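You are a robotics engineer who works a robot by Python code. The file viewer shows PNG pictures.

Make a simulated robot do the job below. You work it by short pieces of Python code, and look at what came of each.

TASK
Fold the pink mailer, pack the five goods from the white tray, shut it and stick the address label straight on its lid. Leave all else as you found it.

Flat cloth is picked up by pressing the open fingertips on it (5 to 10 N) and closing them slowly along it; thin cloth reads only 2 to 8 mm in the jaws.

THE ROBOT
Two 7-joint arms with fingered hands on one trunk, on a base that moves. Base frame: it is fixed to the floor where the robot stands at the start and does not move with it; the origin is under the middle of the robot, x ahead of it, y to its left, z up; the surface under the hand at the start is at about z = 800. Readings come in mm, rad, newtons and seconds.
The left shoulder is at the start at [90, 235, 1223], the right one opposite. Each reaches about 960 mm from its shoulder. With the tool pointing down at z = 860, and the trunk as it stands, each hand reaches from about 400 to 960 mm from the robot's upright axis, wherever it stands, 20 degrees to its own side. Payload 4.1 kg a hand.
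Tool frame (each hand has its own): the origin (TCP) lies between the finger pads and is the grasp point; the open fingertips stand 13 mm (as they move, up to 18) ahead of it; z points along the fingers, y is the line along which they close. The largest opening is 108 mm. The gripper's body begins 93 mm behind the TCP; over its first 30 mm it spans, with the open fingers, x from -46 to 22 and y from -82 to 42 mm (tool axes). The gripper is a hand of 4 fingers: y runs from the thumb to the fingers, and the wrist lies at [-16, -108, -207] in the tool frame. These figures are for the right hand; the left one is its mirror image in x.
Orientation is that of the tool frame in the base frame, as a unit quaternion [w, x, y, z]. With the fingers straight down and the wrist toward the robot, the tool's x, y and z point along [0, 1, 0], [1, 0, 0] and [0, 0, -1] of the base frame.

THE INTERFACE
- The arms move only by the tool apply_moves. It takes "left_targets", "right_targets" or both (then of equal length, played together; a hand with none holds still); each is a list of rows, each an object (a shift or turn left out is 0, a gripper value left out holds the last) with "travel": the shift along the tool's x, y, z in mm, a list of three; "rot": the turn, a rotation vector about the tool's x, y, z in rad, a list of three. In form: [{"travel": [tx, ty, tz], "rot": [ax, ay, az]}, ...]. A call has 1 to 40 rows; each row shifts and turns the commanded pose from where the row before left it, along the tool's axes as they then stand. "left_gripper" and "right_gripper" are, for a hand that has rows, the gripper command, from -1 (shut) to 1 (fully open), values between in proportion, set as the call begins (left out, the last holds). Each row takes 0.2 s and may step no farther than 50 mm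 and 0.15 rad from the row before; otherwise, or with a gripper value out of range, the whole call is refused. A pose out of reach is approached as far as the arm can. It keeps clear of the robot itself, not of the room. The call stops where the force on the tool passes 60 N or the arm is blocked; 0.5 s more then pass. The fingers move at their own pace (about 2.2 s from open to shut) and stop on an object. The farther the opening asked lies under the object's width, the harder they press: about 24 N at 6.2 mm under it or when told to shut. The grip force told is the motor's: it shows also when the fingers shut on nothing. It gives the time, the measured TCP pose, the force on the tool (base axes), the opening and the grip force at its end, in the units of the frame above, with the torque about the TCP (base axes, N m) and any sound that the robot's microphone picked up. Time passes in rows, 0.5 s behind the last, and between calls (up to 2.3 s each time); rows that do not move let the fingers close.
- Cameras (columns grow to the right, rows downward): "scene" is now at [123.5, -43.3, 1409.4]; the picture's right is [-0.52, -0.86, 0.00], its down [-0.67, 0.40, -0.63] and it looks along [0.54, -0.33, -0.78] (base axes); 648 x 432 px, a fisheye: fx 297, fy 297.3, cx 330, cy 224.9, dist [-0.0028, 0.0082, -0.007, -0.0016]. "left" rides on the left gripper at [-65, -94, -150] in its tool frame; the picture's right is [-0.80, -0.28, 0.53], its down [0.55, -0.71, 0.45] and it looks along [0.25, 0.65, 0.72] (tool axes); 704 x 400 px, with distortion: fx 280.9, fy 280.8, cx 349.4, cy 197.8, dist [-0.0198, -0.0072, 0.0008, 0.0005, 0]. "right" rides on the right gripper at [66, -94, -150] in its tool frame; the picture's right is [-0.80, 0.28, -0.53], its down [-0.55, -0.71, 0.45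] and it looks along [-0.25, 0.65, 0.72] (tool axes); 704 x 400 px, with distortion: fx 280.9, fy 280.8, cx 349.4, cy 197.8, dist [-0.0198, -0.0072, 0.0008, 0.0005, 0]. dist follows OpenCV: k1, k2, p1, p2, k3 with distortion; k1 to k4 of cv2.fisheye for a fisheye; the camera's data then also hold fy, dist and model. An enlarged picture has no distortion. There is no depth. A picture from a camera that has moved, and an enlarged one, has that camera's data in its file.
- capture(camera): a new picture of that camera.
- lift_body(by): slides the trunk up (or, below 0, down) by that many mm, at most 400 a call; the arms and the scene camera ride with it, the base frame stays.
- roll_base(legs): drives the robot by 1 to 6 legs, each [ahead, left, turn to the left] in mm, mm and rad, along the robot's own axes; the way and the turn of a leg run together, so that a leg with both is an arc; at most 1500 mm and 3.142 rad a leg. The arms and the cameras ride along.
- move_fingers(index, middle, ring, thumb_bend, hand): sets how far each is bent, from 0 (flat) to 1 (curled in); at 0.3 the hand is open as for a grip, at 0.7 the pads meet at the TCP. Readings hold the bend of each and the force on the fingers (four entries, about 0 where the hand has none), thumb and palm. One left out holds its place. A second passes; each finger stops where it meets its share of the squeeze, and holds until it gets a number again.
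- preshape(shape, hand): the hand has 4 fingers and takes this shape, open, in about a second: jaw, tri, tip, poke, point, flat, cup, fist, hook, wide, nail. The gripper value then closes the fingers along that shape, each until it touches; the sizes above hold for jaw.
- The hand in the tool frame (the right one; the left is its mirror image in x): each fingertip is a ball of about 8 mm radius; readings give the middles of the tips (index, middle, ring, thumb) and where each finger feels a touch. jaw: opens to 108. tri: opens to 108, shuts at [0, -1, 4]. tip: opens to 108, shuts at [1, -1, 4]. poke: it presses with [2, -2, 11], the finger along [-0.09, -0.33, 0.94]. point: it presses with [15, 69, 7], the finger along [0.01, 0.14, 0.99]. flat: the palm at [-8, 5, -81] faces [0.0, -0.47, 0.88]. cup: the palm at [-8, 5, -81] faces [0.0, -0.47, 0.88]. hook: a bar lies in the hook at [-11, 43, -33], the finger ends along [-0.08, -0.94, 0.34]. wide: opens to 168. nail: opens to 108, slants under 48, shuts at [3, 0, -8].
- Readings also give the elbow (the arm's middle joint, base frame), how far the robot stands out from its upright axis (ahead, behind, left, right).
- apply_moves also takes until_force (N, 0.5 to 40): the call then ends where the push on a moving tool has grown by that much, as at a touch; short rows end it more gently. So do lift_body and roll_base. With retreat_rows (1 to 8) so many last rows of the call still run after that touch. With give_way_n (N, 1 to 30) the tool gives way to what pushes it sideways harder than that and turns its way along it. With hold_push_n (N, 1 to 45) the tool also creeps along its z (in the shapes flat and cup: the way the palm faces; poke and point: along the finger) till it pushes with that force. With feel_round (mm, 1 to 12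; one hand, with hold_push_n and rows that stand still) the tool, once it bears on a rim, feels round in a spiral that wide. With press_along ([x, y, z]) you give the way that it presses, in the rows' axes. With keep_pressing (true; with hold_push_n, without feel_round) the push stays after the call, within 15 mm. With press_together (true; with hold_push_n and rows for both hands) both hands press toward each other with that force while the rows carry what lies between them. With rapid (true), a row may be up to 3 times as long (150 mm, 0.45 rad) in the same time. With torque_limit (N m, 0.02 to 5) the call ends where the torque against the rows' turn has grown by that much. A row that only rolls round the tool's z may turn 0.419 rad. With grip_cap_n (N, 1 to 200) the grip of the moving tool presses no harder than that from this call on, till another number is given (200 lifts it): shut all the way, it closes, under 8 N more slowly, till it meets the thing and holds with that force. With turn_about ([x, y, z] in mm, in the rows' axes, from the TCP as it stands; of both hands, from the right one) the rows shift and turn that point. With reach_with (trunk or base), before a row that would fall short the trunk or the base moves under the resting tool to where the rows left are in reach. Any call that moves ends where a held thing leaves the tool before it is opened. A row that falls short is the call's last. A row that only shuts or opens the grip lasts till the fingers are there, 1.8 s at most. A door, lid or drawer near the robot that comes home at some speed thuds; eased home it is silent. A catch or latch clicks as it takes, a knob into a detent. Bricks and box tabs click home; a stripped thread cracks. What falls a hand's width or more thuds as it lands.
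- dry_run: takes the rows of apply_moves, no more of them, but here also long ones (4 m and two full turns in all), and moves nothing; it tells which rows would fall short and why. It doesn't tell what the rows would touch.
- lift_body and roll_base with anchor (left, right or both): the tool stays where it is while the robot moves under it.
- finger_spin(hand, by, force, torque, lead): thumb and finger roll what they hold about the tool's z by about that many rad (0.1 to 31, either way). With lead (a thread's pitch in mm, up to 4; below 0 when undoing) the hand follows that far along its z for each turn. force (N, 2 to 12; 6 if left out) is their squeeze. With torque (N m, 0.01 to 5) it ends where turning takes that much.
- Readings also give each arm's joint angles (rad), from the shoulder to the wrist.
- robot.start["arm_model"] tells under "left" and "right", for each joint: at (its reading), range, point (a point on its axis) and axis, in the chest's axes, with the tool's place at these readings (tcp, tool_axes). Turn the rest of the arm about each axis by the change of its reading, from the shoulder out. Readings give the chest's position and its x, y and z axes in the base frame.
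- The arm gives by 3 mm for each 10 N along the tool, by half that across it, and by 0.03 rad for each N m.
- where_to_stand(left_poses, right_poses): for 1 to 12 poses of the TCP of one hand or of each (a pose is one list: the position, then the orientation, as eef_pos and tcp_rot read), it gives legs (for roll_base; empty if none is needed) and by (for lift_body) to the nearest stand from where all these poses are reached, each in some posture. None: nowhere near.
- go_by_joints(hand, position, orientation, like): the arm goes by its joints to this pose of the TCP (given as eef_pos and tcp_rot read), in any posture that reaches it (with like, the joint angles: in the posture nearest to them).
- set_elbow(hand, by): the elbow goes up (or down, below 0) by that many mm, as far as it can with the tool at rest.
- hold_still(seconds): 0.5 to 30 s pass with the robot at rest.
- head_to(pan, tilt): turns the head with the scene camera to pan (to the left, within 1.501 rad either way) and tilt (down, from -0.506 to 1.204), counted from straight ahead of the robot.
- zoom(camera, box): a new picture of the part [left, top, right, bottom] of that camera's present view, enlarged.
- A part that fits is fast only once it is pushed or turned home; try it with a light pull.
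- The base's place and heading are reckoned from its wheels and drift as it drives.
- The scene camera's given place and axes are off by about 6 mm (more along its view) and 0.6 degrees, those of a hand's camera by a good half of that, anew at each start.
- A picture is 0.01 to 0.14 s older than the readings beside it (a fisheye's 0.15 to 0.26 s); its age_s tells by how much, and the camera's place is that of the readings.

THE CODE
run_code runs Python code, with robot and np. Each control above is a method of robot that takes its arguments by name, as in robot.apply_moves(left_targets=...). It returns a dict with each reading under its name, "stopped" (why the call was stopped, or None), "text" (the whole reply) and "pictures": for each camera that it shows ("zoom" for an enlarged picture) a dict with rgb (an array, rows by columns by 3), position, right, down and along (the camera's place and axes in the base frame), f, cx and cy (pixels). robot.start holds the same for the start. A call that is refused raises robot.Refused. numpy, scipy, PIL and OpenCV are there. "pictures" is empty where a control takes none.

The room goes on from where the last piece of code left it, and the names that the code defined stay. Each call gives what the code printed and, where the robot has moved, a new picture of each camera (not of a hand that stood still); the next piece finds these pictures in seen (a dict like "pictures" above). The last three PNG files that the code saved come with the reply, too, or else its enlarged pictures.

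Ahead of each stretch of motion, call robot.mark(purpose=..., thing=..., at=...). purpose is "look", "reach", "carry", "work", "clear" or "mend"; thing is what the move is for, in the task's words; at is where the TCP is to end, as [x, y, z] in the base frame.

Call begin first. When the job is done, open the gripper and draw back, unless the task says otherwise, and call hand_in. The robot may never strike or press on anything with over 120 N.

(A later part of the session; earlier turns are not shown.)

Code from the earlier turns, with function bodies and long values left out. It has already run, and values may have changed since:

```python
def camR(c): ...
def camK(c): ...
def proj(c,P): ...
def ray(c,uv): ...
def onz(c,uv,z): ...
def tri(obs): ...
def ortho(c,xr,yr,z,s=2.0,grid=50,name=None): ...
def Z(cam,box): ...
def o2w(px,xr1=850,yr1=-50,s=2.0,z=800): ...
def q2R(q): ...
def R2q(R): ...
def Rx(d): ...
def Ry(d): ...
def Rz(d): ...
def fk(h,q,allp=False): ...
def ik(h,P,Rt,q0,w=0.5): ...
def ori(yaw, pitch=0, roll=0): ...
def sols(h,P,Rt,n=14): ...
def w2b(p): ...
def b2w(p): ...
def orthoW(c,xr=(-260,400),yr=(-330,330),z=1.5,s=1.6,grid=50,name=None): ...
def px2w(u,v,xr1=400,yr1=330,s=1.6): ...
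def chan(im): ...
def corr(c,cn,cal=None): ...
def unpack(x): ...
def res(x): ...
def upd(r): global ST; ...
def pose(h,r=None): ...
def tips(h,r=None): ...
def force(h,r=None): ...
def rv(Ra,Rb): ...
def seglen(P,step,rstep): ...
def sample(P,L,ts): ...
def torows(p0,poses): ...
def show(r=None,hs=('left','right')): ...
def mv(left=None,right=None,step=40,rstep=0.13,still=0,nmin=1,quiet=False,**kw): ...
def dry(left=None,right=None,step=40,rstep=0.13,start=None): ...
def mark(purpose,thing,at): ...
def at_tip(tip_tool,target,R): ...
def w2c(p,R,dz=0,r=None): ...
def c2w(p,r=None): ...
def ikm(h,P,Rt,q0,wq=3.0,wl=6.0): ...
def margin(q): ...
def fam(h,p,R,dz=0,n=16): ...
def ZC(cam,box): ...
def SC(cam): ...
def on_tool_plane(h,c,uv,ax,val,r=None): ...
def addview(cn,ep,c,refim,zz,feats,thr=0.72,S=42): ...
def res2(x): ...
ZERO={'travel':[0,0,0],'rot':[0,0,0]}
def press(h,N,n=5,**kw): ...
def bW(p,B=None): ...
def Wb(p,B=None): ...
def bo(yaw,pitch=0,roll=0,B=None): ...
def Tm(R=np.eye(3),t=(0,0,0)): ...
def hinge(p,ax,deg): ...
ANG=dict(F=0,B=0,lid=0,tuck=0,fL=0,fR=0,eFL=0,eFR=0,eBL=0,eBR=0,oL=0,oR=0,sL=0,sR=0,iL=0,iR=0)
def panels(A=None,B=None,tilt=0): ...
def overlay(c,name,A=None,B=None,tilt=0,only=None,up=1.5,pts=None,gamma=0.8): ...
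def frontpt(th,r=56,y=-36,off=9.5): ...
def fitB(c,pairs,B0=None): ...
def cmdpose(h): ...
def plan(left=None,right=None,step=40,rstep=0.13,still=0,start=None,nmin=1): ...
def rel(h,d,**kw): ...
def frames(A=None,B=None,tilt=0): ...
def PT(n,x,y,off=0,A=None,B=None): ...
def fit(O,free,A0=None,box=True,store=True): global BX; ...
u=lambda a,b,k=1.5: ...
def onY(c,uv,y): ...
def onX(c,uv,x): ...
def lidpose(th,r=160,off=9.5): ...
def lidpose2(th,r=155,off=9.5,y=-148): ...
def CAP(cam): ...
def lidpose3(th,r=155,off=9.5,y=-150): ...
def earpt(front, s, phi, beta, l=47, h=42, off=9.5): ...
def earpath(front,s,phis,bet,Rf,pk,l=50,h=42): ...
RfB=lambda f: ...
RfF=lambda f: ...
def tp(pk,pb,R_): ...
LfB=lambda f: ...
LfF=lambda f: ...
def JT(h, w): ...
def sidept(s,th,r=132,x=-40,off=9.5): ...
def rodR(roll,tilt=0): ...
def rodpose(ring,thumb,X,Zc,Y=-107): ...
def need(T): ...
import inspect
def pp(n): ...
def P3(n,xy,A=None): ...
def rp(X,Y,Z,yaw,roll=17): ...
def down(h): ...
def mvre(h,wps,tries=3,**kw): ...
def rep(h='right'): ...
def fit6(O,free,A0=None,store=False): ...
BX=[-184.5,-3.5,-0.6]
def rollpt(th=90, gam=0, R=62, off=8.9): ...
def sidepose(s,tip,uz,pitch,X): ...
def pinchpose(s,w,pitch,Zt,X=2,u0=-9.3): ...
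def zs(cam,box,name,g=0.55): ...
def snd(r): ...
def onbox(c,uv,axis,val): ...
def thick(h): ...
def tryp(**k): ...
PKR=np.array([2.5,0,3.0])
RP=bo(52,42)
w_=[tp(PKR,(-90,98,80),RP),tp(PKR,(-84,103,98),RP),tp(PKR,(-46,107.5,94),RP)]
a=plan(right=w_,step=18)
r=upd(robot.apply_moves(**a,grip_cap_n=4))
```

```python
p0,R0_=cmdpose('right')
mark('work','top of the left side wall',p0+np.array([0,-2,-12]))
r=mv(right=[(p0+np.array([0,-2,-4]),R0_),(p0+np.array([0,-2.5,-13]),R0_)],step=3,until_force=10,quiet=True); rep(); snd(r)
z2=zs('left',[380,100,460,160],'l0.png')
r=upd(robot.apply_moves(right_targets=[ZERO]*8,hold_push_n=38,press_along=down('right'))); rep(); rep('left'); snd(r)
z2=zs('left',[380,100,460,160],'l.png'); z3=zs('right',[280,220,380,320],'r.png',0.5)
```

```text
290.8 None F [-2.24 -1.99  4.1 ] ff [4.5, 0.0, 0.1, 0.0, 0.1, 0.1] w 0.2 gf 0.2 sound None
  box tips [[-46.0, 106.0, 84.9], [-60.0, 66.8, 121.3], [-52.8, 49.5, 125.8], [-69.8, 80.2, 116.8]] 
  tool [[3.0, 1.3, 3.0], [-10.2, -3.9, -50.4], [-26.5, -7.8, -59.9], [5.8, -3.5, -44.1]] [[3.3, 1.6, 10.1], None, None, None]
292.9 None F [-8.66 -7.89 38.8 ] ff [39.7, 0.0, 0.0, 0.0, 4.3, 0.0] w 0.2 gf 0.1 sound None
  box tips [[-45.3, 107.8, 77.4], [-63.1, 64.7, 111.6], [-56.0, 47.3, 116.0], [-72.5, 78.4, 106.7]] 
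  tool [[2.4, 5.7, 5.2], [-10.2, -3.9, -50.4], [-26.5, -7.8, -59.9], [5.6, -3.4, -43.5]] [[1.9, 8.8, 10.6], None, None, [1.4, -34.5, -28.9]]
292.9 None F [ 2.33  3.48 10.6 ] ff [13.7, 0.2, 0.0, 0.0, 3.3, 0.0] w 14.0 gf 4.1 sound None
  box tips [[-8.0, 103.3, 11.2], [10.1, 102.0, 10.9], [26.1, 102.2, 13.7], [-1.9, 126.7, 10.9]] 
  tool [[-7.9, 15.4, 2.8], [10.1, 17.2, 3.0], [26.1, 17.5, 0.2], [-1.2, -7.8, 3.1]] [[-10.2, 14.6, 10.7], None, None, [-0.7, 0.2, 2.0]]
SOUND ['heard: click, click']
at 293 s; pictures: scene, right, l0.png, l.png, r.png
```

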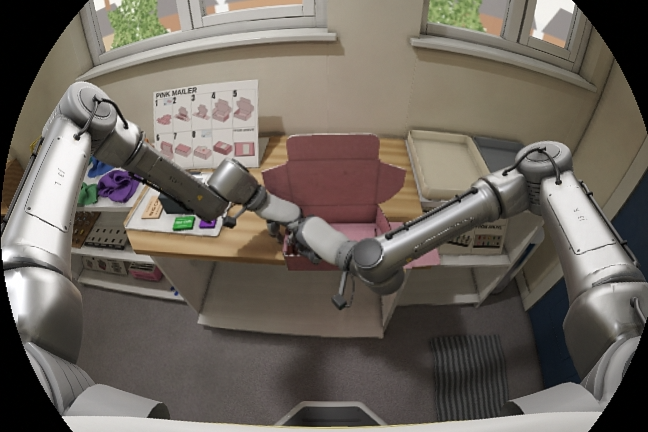

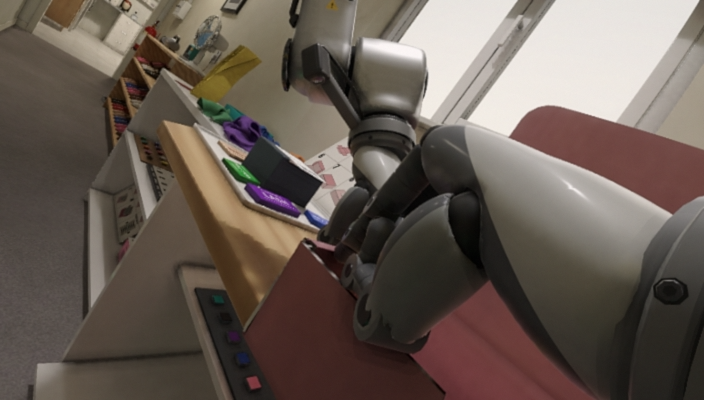

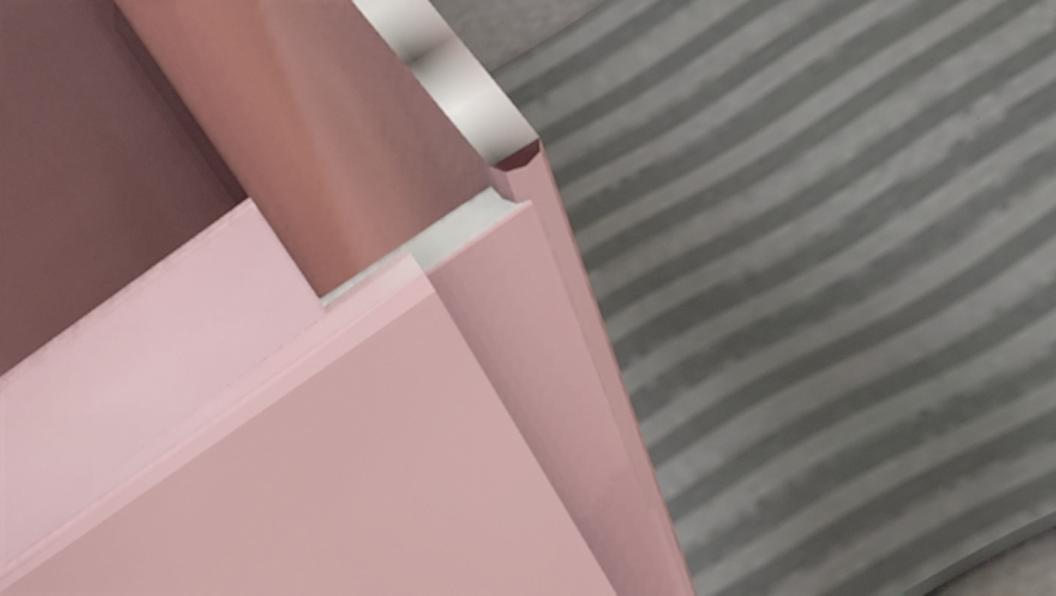

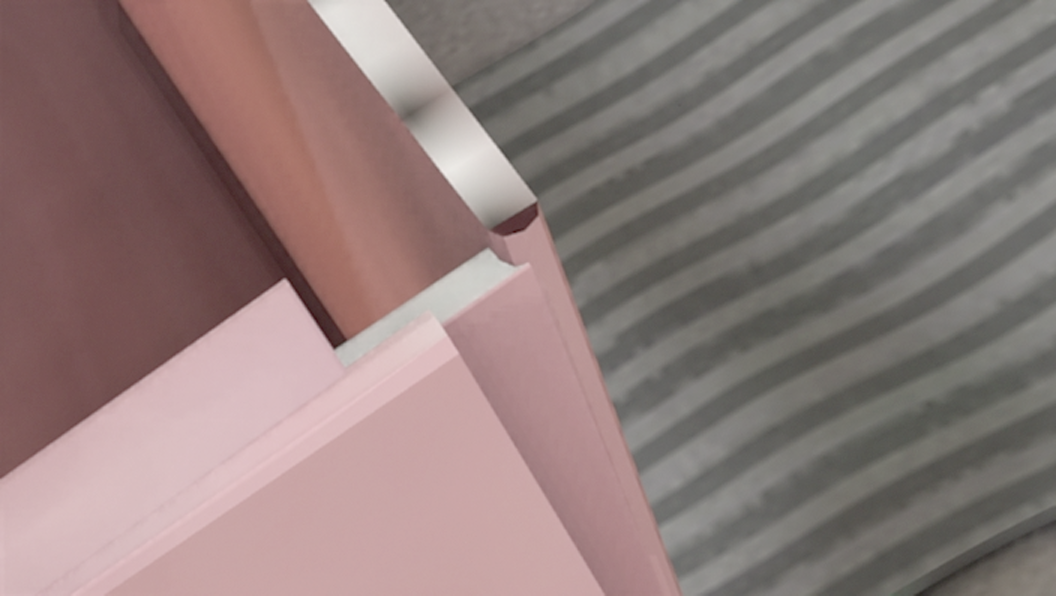

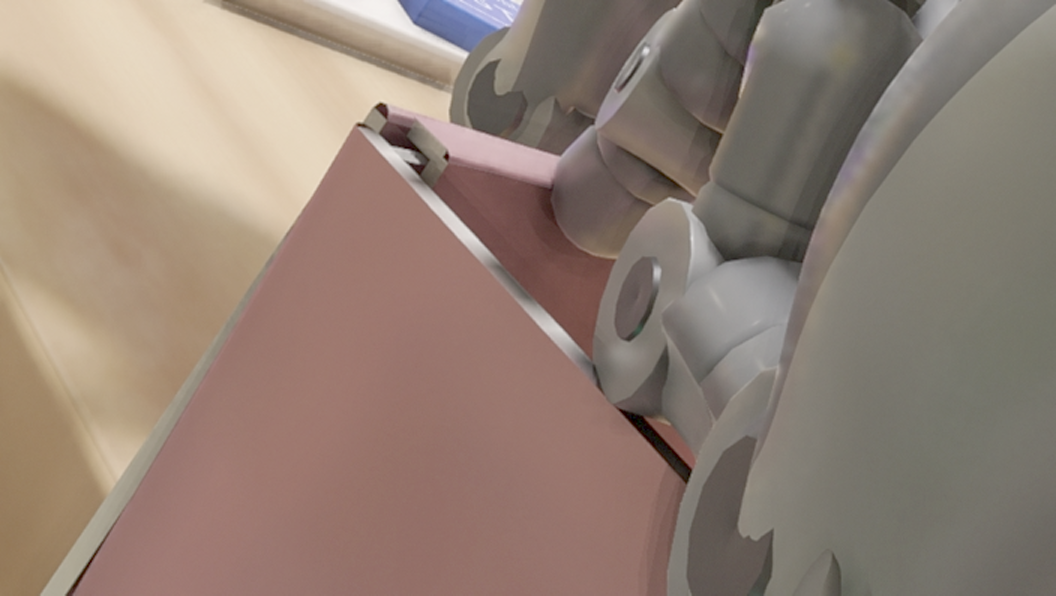

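```python
p0,R0_=cmdpose('right'); RE=bo(88,15)
w_=[(p0+np.array([-3,-4,30.]),R0_),tp(PKR,(-45,20,115),bo(70,36)),tp(PKR,(-34,-120,112),bo(86,20)),tp(PKR,(-32,-172,92),RE)]
if tryp(right=w_+[tp(PKR,(-32,-172,42),RE),tp(PKR,(-30,-64,42),RE)]):
    mark('reach','front right ear of the mailer',w_[-1][0])
    r=mv(right=w_,step=40,quiet=True); rep(); rep('left'); snd(r)
    c=ZC('scene',[240,180,420,300]); ANG.update(F=85,B=86,sL=90,iL=90,oL=90); overlay(c,'s.png')
    cr=CAP('right'); overlay(cr,'r.png',only=['eFR','eBR','F','base'])
```

```text
every row is in reach
295.2 None F [-0.03 -0.63  1.  ] ff [0.1, 0.0, 0.0, 0.0, 0.1, 0.0] w 0.2 gf 0.0 sound None
  box tips [[-34.1, -177.8, 94.9], [-20.5, -194.1, 146.1], [-4.3, -200.7, 154.1], [-36.3, -191.3, 139.8]] 
  tool [[3.1, -1.3, 3.3], [-10.2, -3.9, -50.4], [-26.5, -7.8, -59.9], [5.6, -3.4, -43.5]] None
295.2 None F [-0.58  2.02 11.2 ] ff [10.0, 3.5, 0.1, 0.1, 3.0, 0.1] w 11.4 gf 3.9 sound None
  box tips [[-8.1, 102.6, 11.5], [10.3, 102.0, 10.9], [28.4, 101.2, 13.3], [-1.4, 125.1, 10.1]] 
  tool [[-8.4, 15.9, 2.4], [10.0, 17.0, 2.9], [28.1, 18.2, 0.5], [-1.1, -6.4, 3.8]] [[-10.6, 14.0, 10.9], [13.9, 14.4, 10.6], None, [-2.2, -0.1, 3.9]]
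at 295 s; pictures: scene, right, s.png, r.png
```

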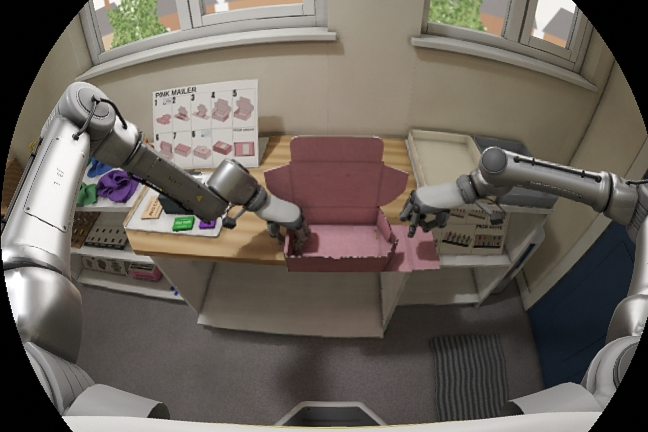

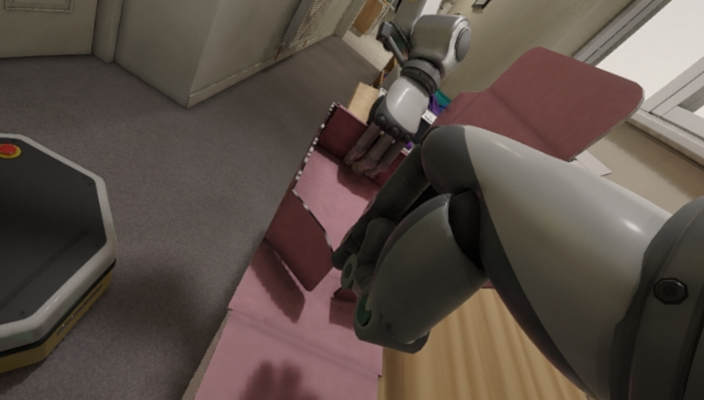

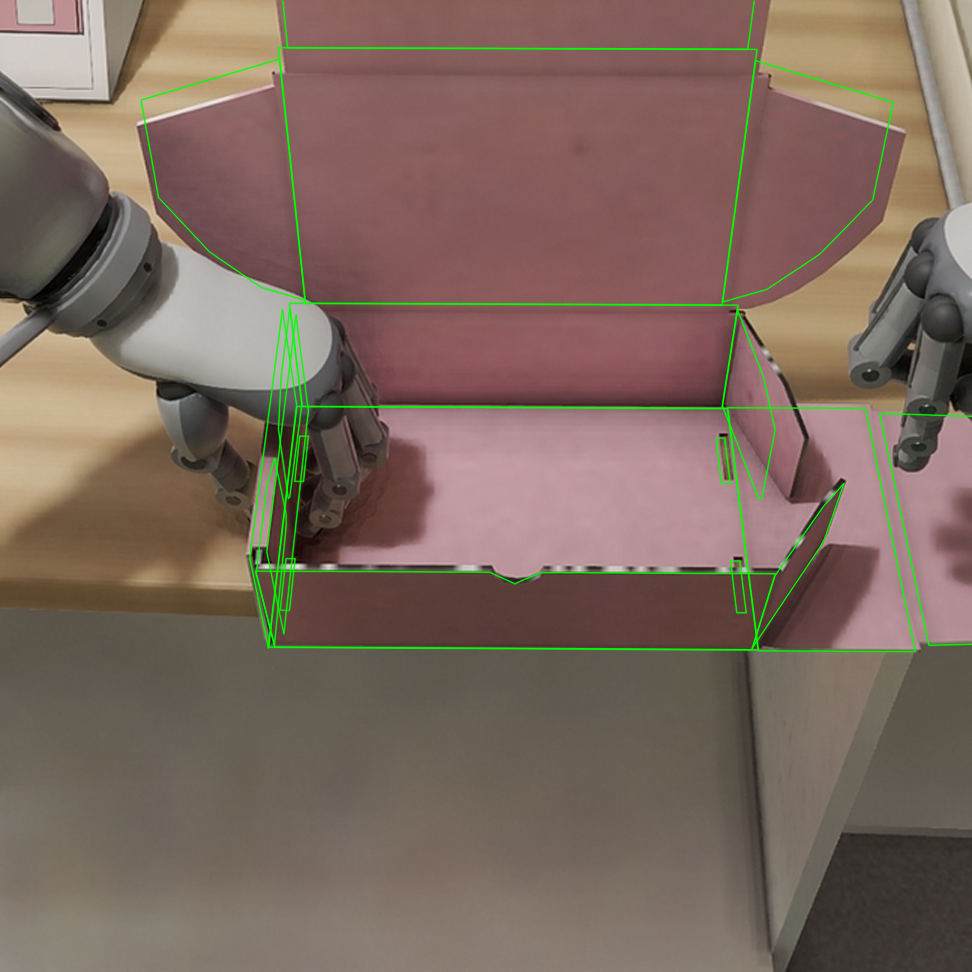

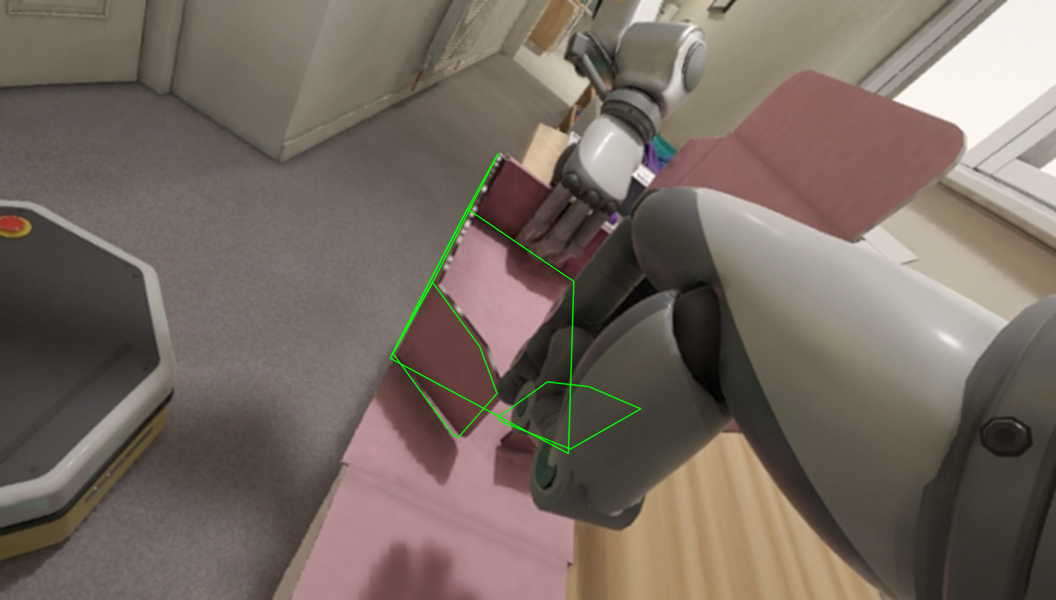

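```python
MR=np.array([-9.3,38.7,3.5]); TR=np.array([-3.4,-38,3.0]); RE=bo(89,8)
w0=[tp(MR,(-3,-186,60),RE),tp(MR,(-3,-186,29),RE)]; w1=[tp(MR,(-2,-84,29),RE)]
if tryp(right=w0+w1):
    mark('reach','right ears of the mailer',w0[-1][0])
    r=mv(right=[(cmdpose('right')[0]+np.array([15,-45,5.]),RE)],step=30,quiet=True)
    r=upd(robot.preshape(shape='jaw',hand='right'))
    a=plan(right=w0,step=20); a['right_targets']=[ZERO]*2+a['right_targets']
    r=upd(robot.apply_moves(**a,right_gripper=61/54-1,grip_cap_n=200)); rep()
    mark('work','right ears of the mailer',w1[-1][0])
    r=mv(right=[tp(MR,(-2,-100,29),RE)],step=15,quiet=True); rep()
    c=ZC('scene',[240,180,420,300]); overlay(c,'s.png',A=dict(ANG,B=91,eFR=118,eBR=118),only=['e','base'])
```

```text
every row is in reach
299.7 None F [ 0.34 -0.11  0.3 ] ff [0.0, 0.1, 0.0, 0.0, 0.0, 0.0] w 61.3 gf 0.0 sound None
  box tips [[-22.2, -186.4, 25.2], [-4.8, -187.8, 25.2], [12.5, -187.6, 29.9], [-11.9, -263.5, 15.4]] 
  tool [[7.8, 39.2, 4.2], [-9.7, 38.1, 4.0], [-26.9, 39.3, -0.6], [-4.1, -38.3, 3.2]] None
301.4 None F [-0.19 -0.06  0.3 ] ff [0.6, 0.0, 0.5, 0.1, 0.0, 0.1] w 61.0 gf 0.0 sound None
  box tips [[-19.5, -98.1, 27.6], [-1.9, -98.1, 27.9], [16.4, -98.5, 31.7], [-8.4, -173.8, 18.1]] 
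  tool [[7.9, 37.9, 4.3], [-9.7, 38.1, 4.0], [-28.0, 38.5, 0.2], [-4.1, -38.3, 3.2]] [[14.2, 51.9, -10.7], None, [-34.5, 58.7, -28.3], None]
at 301 s; pictures: scene, right, s.png
```

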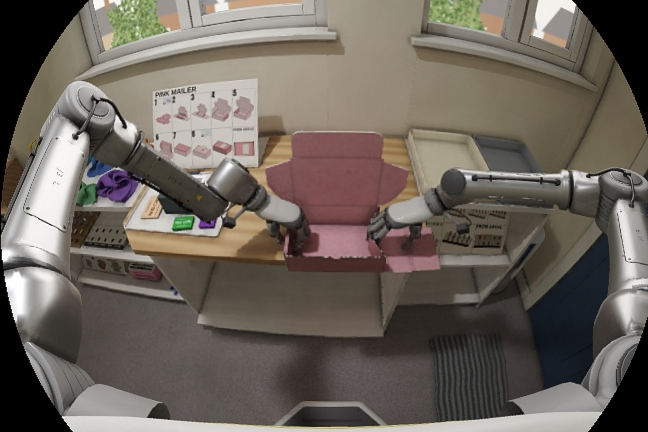

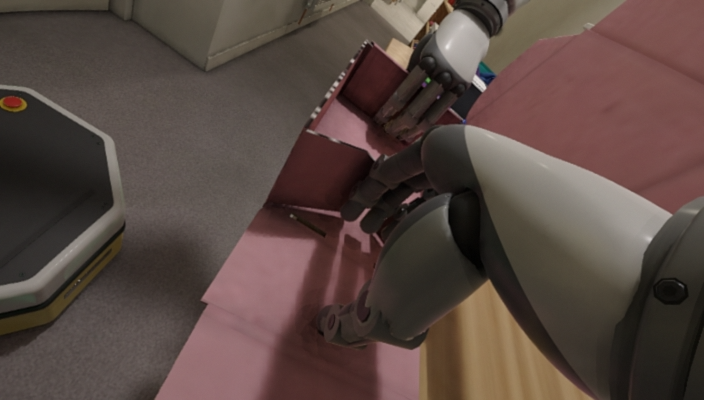

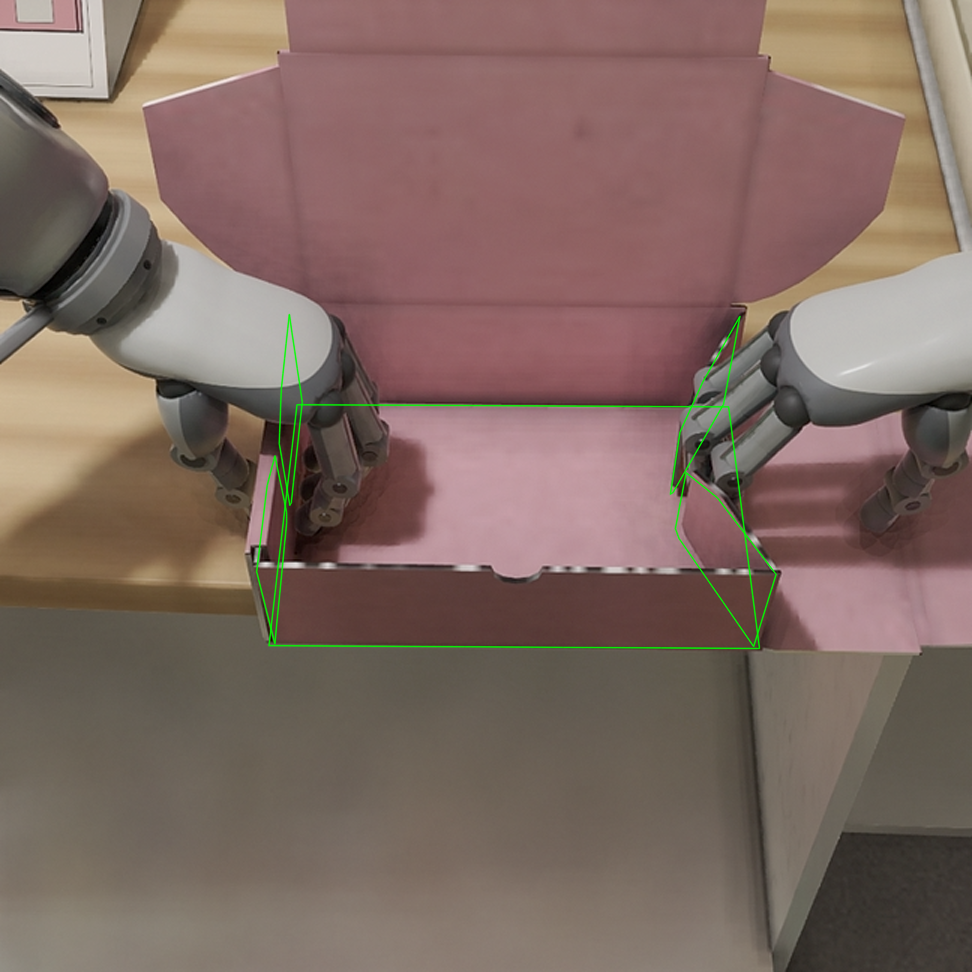

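```python
r=mv(right=[tp(MR,(-1.5,-79,29),RE)],step=8,quiet=True); rep()
mark('clear','right ears of the mailer',tp(MR,(-1.5,-100,100),RE)[0])
r=mv(right=[tp(MR,(-1.5,-82,60),RE),tp(MR,(-2,-100,100),RE)],step=25,quiet=True); rep()
c=ZC('scene',[240,180,420,300]); overlay(c,'s.png',A=dict(ANG,B=86,eFR=70,eBR=70),only=['e','base'])
```

```text
302.5 None F [0.6  0.07 0.1 ] ff [0.4, 0.0, 0.5, 0.1, 0.0, 0.0] w 62.1 gf 0.2 sound None
  box tips [[-16.5, -78.2, 28.6], [1.2, -77.4, 29.4], [19.3, -79.5, 33.0], [-6.2, -155.3, 19.1]] 
  tool [[7.7, 39.1, 4.5], [-10.0, 40.4, 3.9], [-28.1, 39.2, 0.2], [-4.1, -38.3, 3.2]] [[15.0, 52.3, -11.3], None, [-35.3, 57.1, -23.7], None]
303.6 None F [ 0.1 -0.7  0.3] ff [0.0, 0.0, 0.0, 0.1, 0.1, 0.0] w 61.5 gf 0.0 sound None
  box tips [[-22.1, -99.5, 101.1], [-3.0, -98.6, 101.3], [15.1, -100.6, 104.8], [-10.2, -176.5, 90.9]] 
  tool [[9.1, 39.1, 4.0], [-10.0, 40.4, 3.9], [-28.1, 39.2, 0.2], [-4.1, -38.3, 3.2]] None
at 304 s; pictures: scene, right, s.png
```

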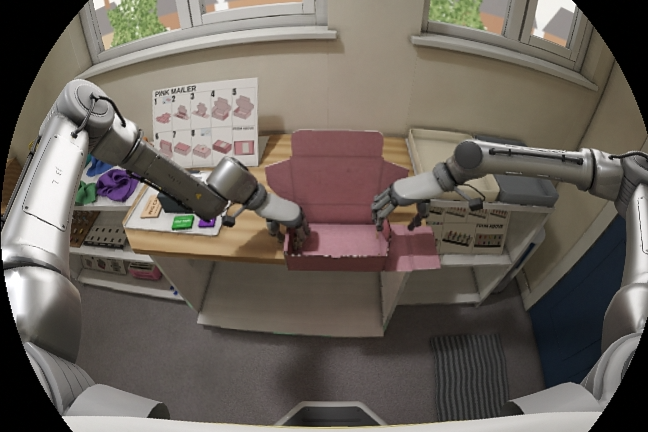

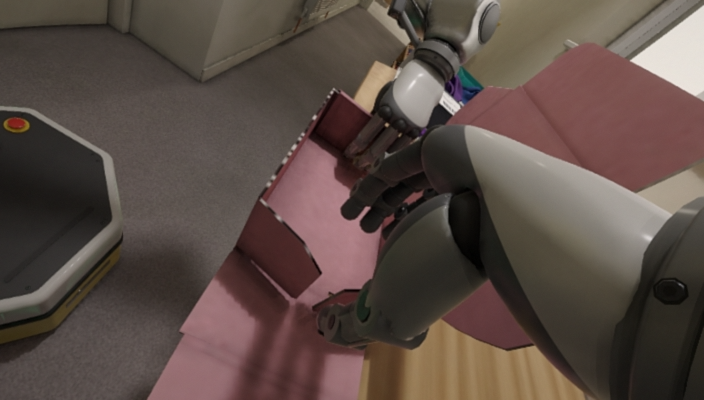

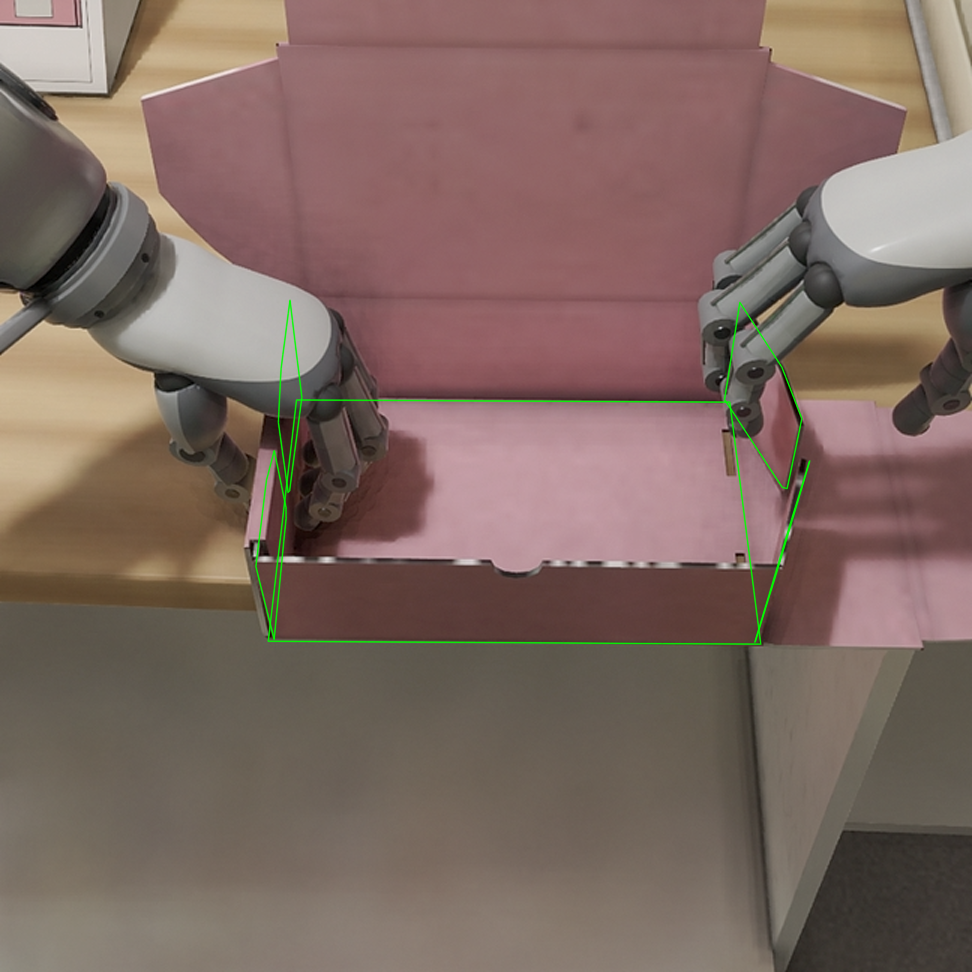

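```python
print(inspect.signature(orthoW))
c0=CAP('scene'); cz=ZC('scene',[350,120,470,330])
orthoW(cz,(-280,60),(-380,-150),0.5,3,'o.png')
cr=CAP('right')
```

```text
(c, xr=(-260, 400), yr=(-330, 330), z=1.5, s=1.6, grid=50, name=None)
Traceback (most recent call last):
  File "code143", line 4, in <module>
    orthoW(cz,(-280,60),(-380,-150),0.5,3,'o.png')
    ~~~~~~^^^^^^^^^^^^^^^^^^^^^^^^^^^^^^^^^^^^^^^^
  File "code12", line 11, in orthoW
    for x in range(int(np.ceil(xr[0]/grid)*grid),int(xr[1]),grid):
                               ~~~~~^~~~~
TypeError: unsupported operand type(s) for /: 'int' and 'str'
at 304 s; pictures: 467_zoom.png
```

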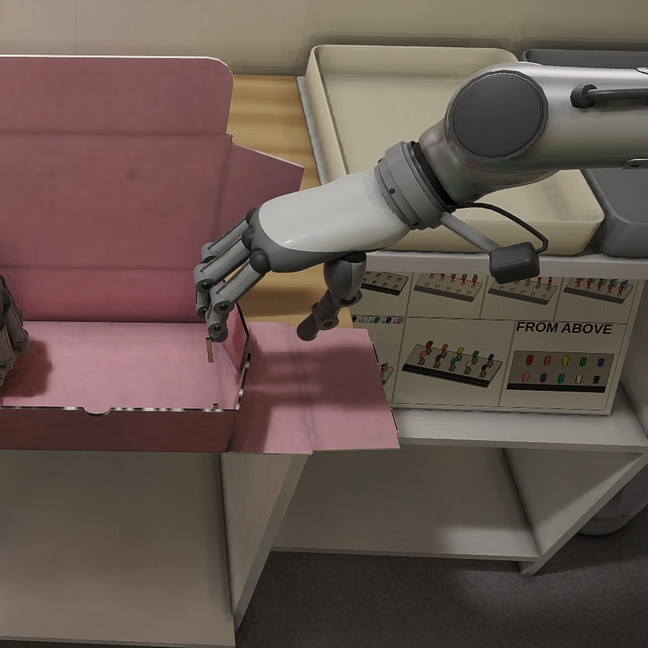

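```python
for n,uv in (('table edge',(354,327)),('table edge',(349,305)),('table edge far',(297,78)),('panel rear corner',(366,329)),('panel front corner',(399,447))):
    print(n,b2w(onz(cz,uv,801 if 'table' in n else 802.5)).round(1))
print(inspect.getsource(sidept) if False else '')
BX0=list(BX); BX[1]-=24
def thpose(pt,pitch): return tp(TR,pt,bo(88,pitch))
pre=[thpose((-5,-290,60),35),thpose((-5,-298,15),50)]
und=[thpose((-5,-294,-19),50),thpose((-5,-249,-19),50)]
arc=[thpose(sidept(-1,th,r=133,x=-5),50-10*min(th,70)/70) for th in (0,12,24,36,48,60,72,84,90)]
tryp(right=pre+und+arc)
BX=BX0
```

```text
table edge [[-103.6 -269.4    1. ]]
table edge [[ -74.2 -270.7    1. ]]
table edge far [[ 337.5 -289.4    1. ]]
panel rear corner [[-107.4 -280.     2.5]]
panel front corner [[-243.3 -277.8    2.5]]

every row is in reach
at 304 s; pictures: scene
```

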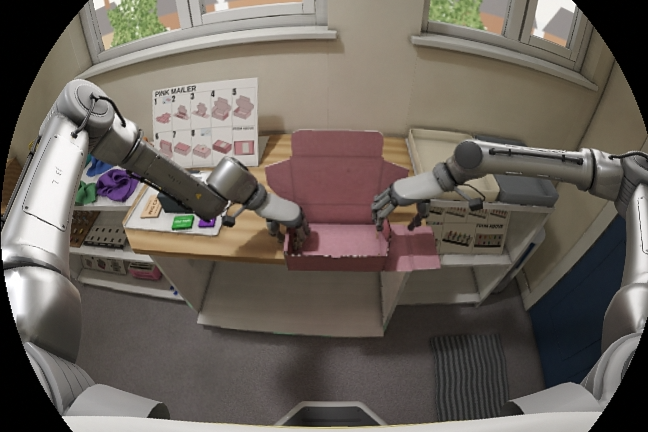

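```python
pl,Rl=cmdpose('left')
mark('carry','pink mailer',pl+np.array([0,-22,3]))
r=upd(robot.apply_moves(left_targets=torows((pl,Rl),[(pl+np.array([0,0,3.2]),Rl)])+[ZERO],grip_cap_n=14)); rep('left')
BX[1]-=22
pre=[thpose((-5,-215,100),18),thpose((-5,-290,60),35),thpose((-5,-298,18),50)]
pl,Rl=cmdpose('left')
r=mv(left=[(pl+np.array([0,-22,0]),Rl)],right=pre,step=30,quiet=True); rep('left'); rep()
# straddle: thumb outside the left wall, fingertips on the base
RS=bo(-88,-3); MO=np.array([10,62,4.]); st=tp(MO,(10,32,15),RS)
mark('reach','base of the mailer',st[0])
pl,Rl=cmdpose('left')
a=plan(left=[(pl+np.array([0,-3,5]),Rl),st],step=6); a['left_targets']=[ZERO]*2+a['left_targets']+[ZERO]*3
r=upd(robot.apply_moves(**a,left_gripper=1.0,grip_cap_n=200)); rep('left'); snd(r)
c=ZC('scene',[240,180,460,320]); overlay(c,'s.png',A=dict(ANG,B=86,eFR=70,eBR=70),only=['e','base','oR','iR','F'],pts=list(tips('right')))
```

```text
304.6 None F [-0.21  0.36  4.6 ] ff [10.6, 2.7, 1.9, 0.0, 9.9, 0.0] w 11.1 gf 14.1 sound None
  box tips [[-7.7, 100.1, 13.0], [9.5, 101.7, 13.3], [27.7, 100.4, 15.4], [-3.0, 121.3, 14.7]] 
  tool [[-7.3, 17.6, 3.2], [9.9, 16.4, 2.8], [28.1, 18.2, 0.5], [-2.1, -3.5, 1.5]] [[-10.5, 15.0, 10.0], [9.6, 11.5, 3.4], [27.9, 11.8, 0.2], [-2.5, 2.0, 1.6]]
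307.4 None F [0.92 1.51 5.3 ] ff [12.2, 2.8, 1.3, 0.1, 10.0, 0.0] w 11.8 gf 13.5 sound None
  box tips [[-10.1, 101.6, 11.8], [10.2, 102.5, 12.0], [26.7, 102.8, 14.9], [-3.4, 123.0, 13.1]] 
  tool [[-9.4, 16.7, 3.2], [10.9, 16.4, 2.9], [27.4, 16.5, 0.0], [-2.1, -4.5, 1.9]] [[-9.4, 13.7, 9.5], [10.1, 9.6, 3.0], [27.1, 11.2, 0.3], [-2.6, 1.1, 2.4]]
307.4 None F [0.59 0.48 0.2 ] ff [0.0, 0.0, 0.0, 0.1, 0.0, 0.1] w 61.4 gf 0.2 sound None
  box tips [[-15.6, -247.6, 75.3], [3.6, -247.6, 76.3], [21.5, -251.9, 77.8], [-4.4, -298.5, 16.5]] 
  tool [[9.1, 39.1, 4.0], [-10.0, 40.4, 3.9], [-28.1, 39.2, 0.2], [-4.1, -38.3, 3.2]] None
312.5 None F [-0.    0.73  0.4 ] ff [0.1, 0.1, 0.0, 0.0, 0.0, 0.1] w 105.3 gf 0.0 sound None
  box tips [[-6.4, 35.9, 14.1], [11.2, 35.6, 14.7], [27.8, 35.1, 18.3], [4.5, 156.9, 22.8]] 
  tool [[-7.5, 60.2, 4.6], [10.1, 61.1, 4.0], [26.7, 61.9, 0.4], [7.4, -60.6, 2.3]] None
at 312 s; pictures: scene, right, left, s.png
```

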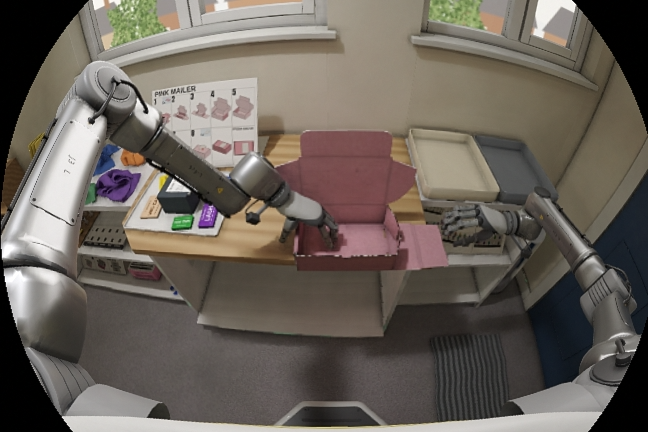

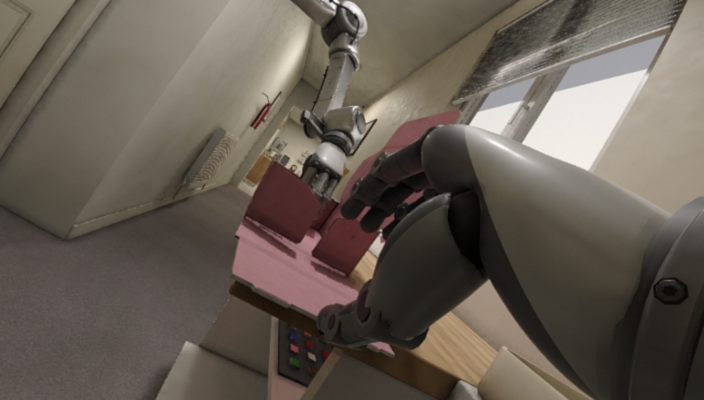

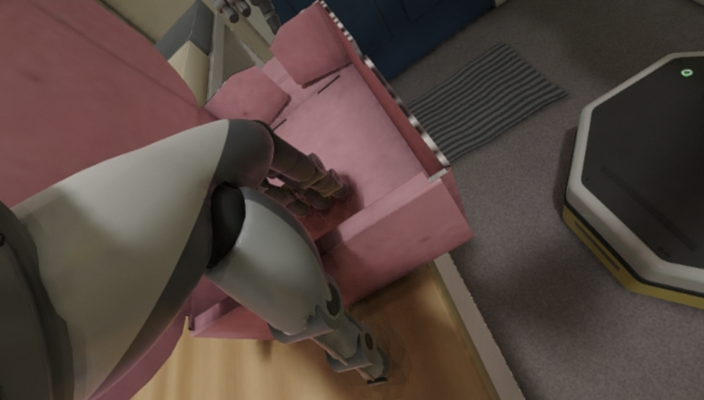

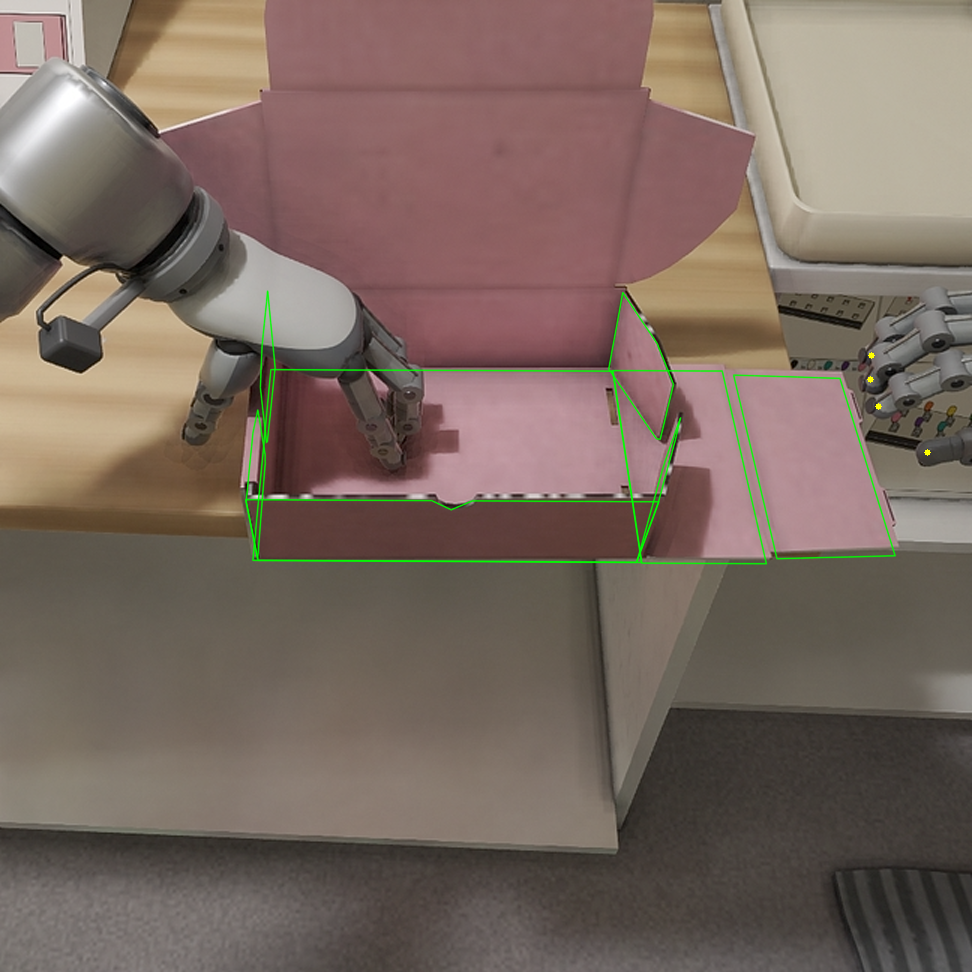

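```python
BX=[BX[0]+1.3,BX[1]-1.0,0.0]
mark('work','base of the mailer',cmdpose('left')[0]+np.array([0,0,-4]))
r=upd(robot.apply_moves(left_targets=torows(cmdpose('left'),[(cmdpose('left')[0]+np.array([0,0,-4.]),cmdpose('left')[1])])+[ZERO]*5,hold_push_n=14,keep_pressing=True)); rep('left')
und=[thpose((-5,-296,-8),50),thpose((-5,-284,-19),50),thpose((-5,-249,-18),50)]
mark('reach','right side wall of the mailer',und[-1][0])
r=mv(right=und,step=20,quiet=True); rep()
arc=[thpose(sidept(-1,th,r=133,x=-5),50) for th in (0,8,16,24,32)]
mark('work','right side wall of the mailer',arc[-1][0])
r=mv(right=arc,step=10,until_force=4.5,quiet=True); rep(); rep('left'); snd(r)
c=ZC('scene',[260,170,460,310]); overlay(c,'s.png',A=dict(ANG,B=86,eFR=75,eBR=75,oR=28),only=['e','base','oR','iR','F'],pts=list(tips('right')))
```

```text
314.1 None F [-2.57  4.26 15.7 ] ff [0.0, 15.1, 0.1, 0.1, 0.0, 0.0] w 105.7 gf 0.1 sound None
  box tips [[-8.7, 35.8, 11.7], [8.4, 36.2, 11.5], [25.5, 34.9, 16.2], [3.2, 156.9, 17.0]] 
  tool [[-7.5, 60.2, 4.6], [9.6, 60.2, 5.0], [26.7, 61.9, 0.4], [7.4, -60.6, 2.3]] [None, [10.7, 62.6, 13.8], None, None]
316.1 None F [ 0.6   0.07 -0.5 ] ff [0.0, 0.1, 0.1, 0.0, 0.0, 0.1] w 61.4 gf 0.0 sound None
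  box tips [[-13.5, -197.0, 42.1], [5.6, -196.8, 43.2], [23.6, -201.0, 44.6], [-2.0, -247.9, -16.6]] 
  tool [[9.1, 39.1, 4.0], [-10.0, 40.4, 3.9], [-28.1, 39.2, 0.2], [-4.1, -38.3, 3.2]] None
319.9 None F [ 0.29 -0.65 -1.5 ] ff [0.0, 0.0, 0.0, 0.1, 1.7, 0.1] w 61.8 gf 0.1 sound None
  box tips [[-15.5, -184.2, 120.6], [3.6, -184.1, 121.7], [21.6, -188.3, 123.1], [-4.0, -235.3, 61.6]] 
  tool [[9.1, 39.1, 4.0], [-10.0, 40.4, 3.9], [-28.1, 39.2, 0.2], [-4.1, -38.7, 3.3]] [None, None, None, [-3.1, -31.7, 2.5]]
319.9 None F [ 0.   0.  14.1] ff [0.0, 14.3, 0.0, 0.0, 0.0, 0.0] w 105.7 gf 0.2 sound None
  box tips [[-6.6, 35.1, 10.3], [10.0, 33.5, 10.9], [27.6, 34.2, 14.8], [4.8, 156.2, 15.4]] 
  tool [[-7.5, 60.2, 4.6], [9.1, 62.2, 4.2], [26.7, 61.9, 0.4], [7.4, -60.6, 2.3]] [None, [11.2, 65.0, 12.1], None, None]
at 320 s; pictures: scene, right, left, s.png
```

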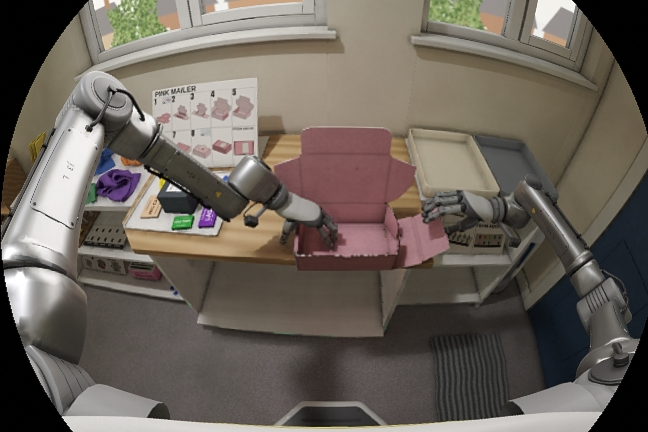

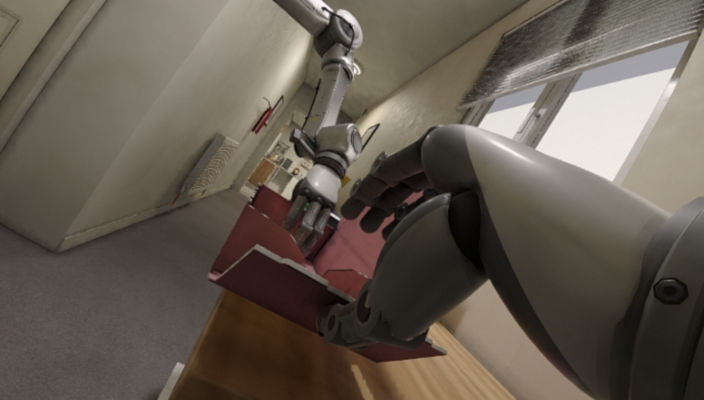

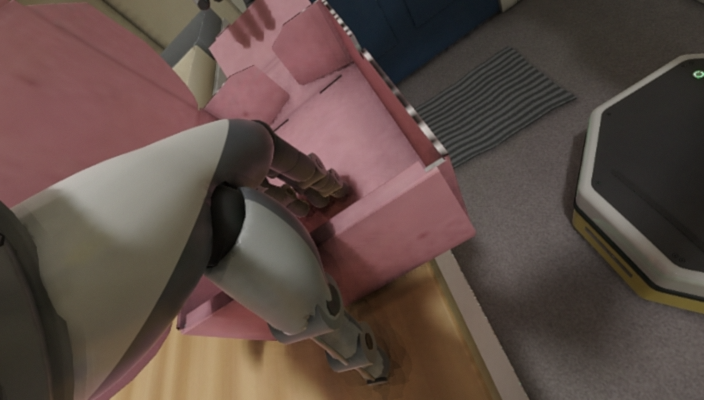

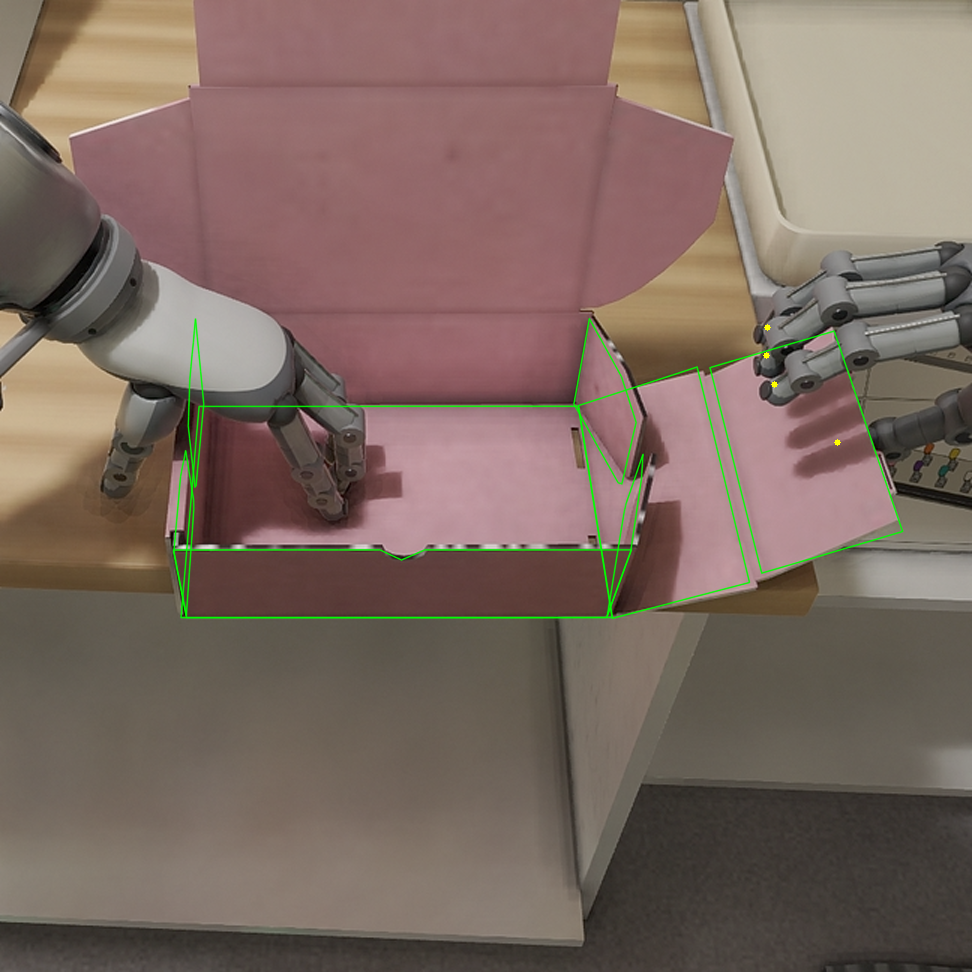

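```python
arc=[thpose(sidept(-1,th,r=133,x=-5),50) for th in (40,48,56,64,72)]
mark('work','right side wall of the mailer',arc[-1][0])
r=mv(right=arc[:2],step=10,until_force=3.5,quiet=True); rep(); snd(r)
if not r['stopped']:
    r=mv(right=arc[2:],step=16,quiet=True); rep(); rep('left'); snd(r)
c=ZC('scene',[260,170,460,310]); overlay(c,'s.png',A=dict(ANG,B=85,eFR=88,eBR=88,oR=70),only=['e','base','oR','iR','F'],pts=list(tips('right')))
```

```text
321.8 None F [ 0.4  -1.03 -1.6 ] ff [0.0, 0.0, 0.0, 0.0, 1.9, 0.0] w 61.7 gf 0.1 sound None
  box tips [[-17.3, -161.5, 151.3], [1.8, -161.4, 152.5], [19.7, -165.6, 154.1], [-5.3, -212.8, 92.9]] 
  tool [[9.1, 39.1, 4.0], [-10.0, 40.4, 3.9], [-28.1, 39.2, 0.2], [-4.1, -38.4, 3.0]] [None, None, None, [-4.1, -32.5, 7.1]]
323.1 None F [-0.88  0.16  0.1 ] ff [0.0, 0.0, 0.0, 0.0, 0.0, 0.0] w 60.2 gf 0.1 sound None
  box tips [[-13.9, -112.4, 183.9], [5.3, -112.5, 184.9], [23.2, -116.8, 186.3], [-2.9, -163.2, 124.8]] 
  tool [[9.1, 39.1, 4.0], [-10.0, 40.4, 3.9], [-28.1, 39.2, 0.2], [-4.1, -38.4, 3.0]] None
323.1 None F [ 1.9  -0.08 14.7 ] ff [0.0, 14.3, 0.1, 0.0, 0.0, 0.0] w 105.7 gf 0.1 sound None
  box tips [[-6.8, 34.8, 10.4], [9.9, 33.3, 11.0], [27.4, 34.0, 14.9], [4.6, 155.9, 15.5]] 
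  tool [[-7.5, 60.2, 4.6], [9.1, 62.2, 4.2], [26.7, 61.9, 0.4], [7.4, -60.6, 2.3]] [None, [9.7, 65.4, 13.1], None, None]
at 323 s; pictures: scene, right, s.png
```

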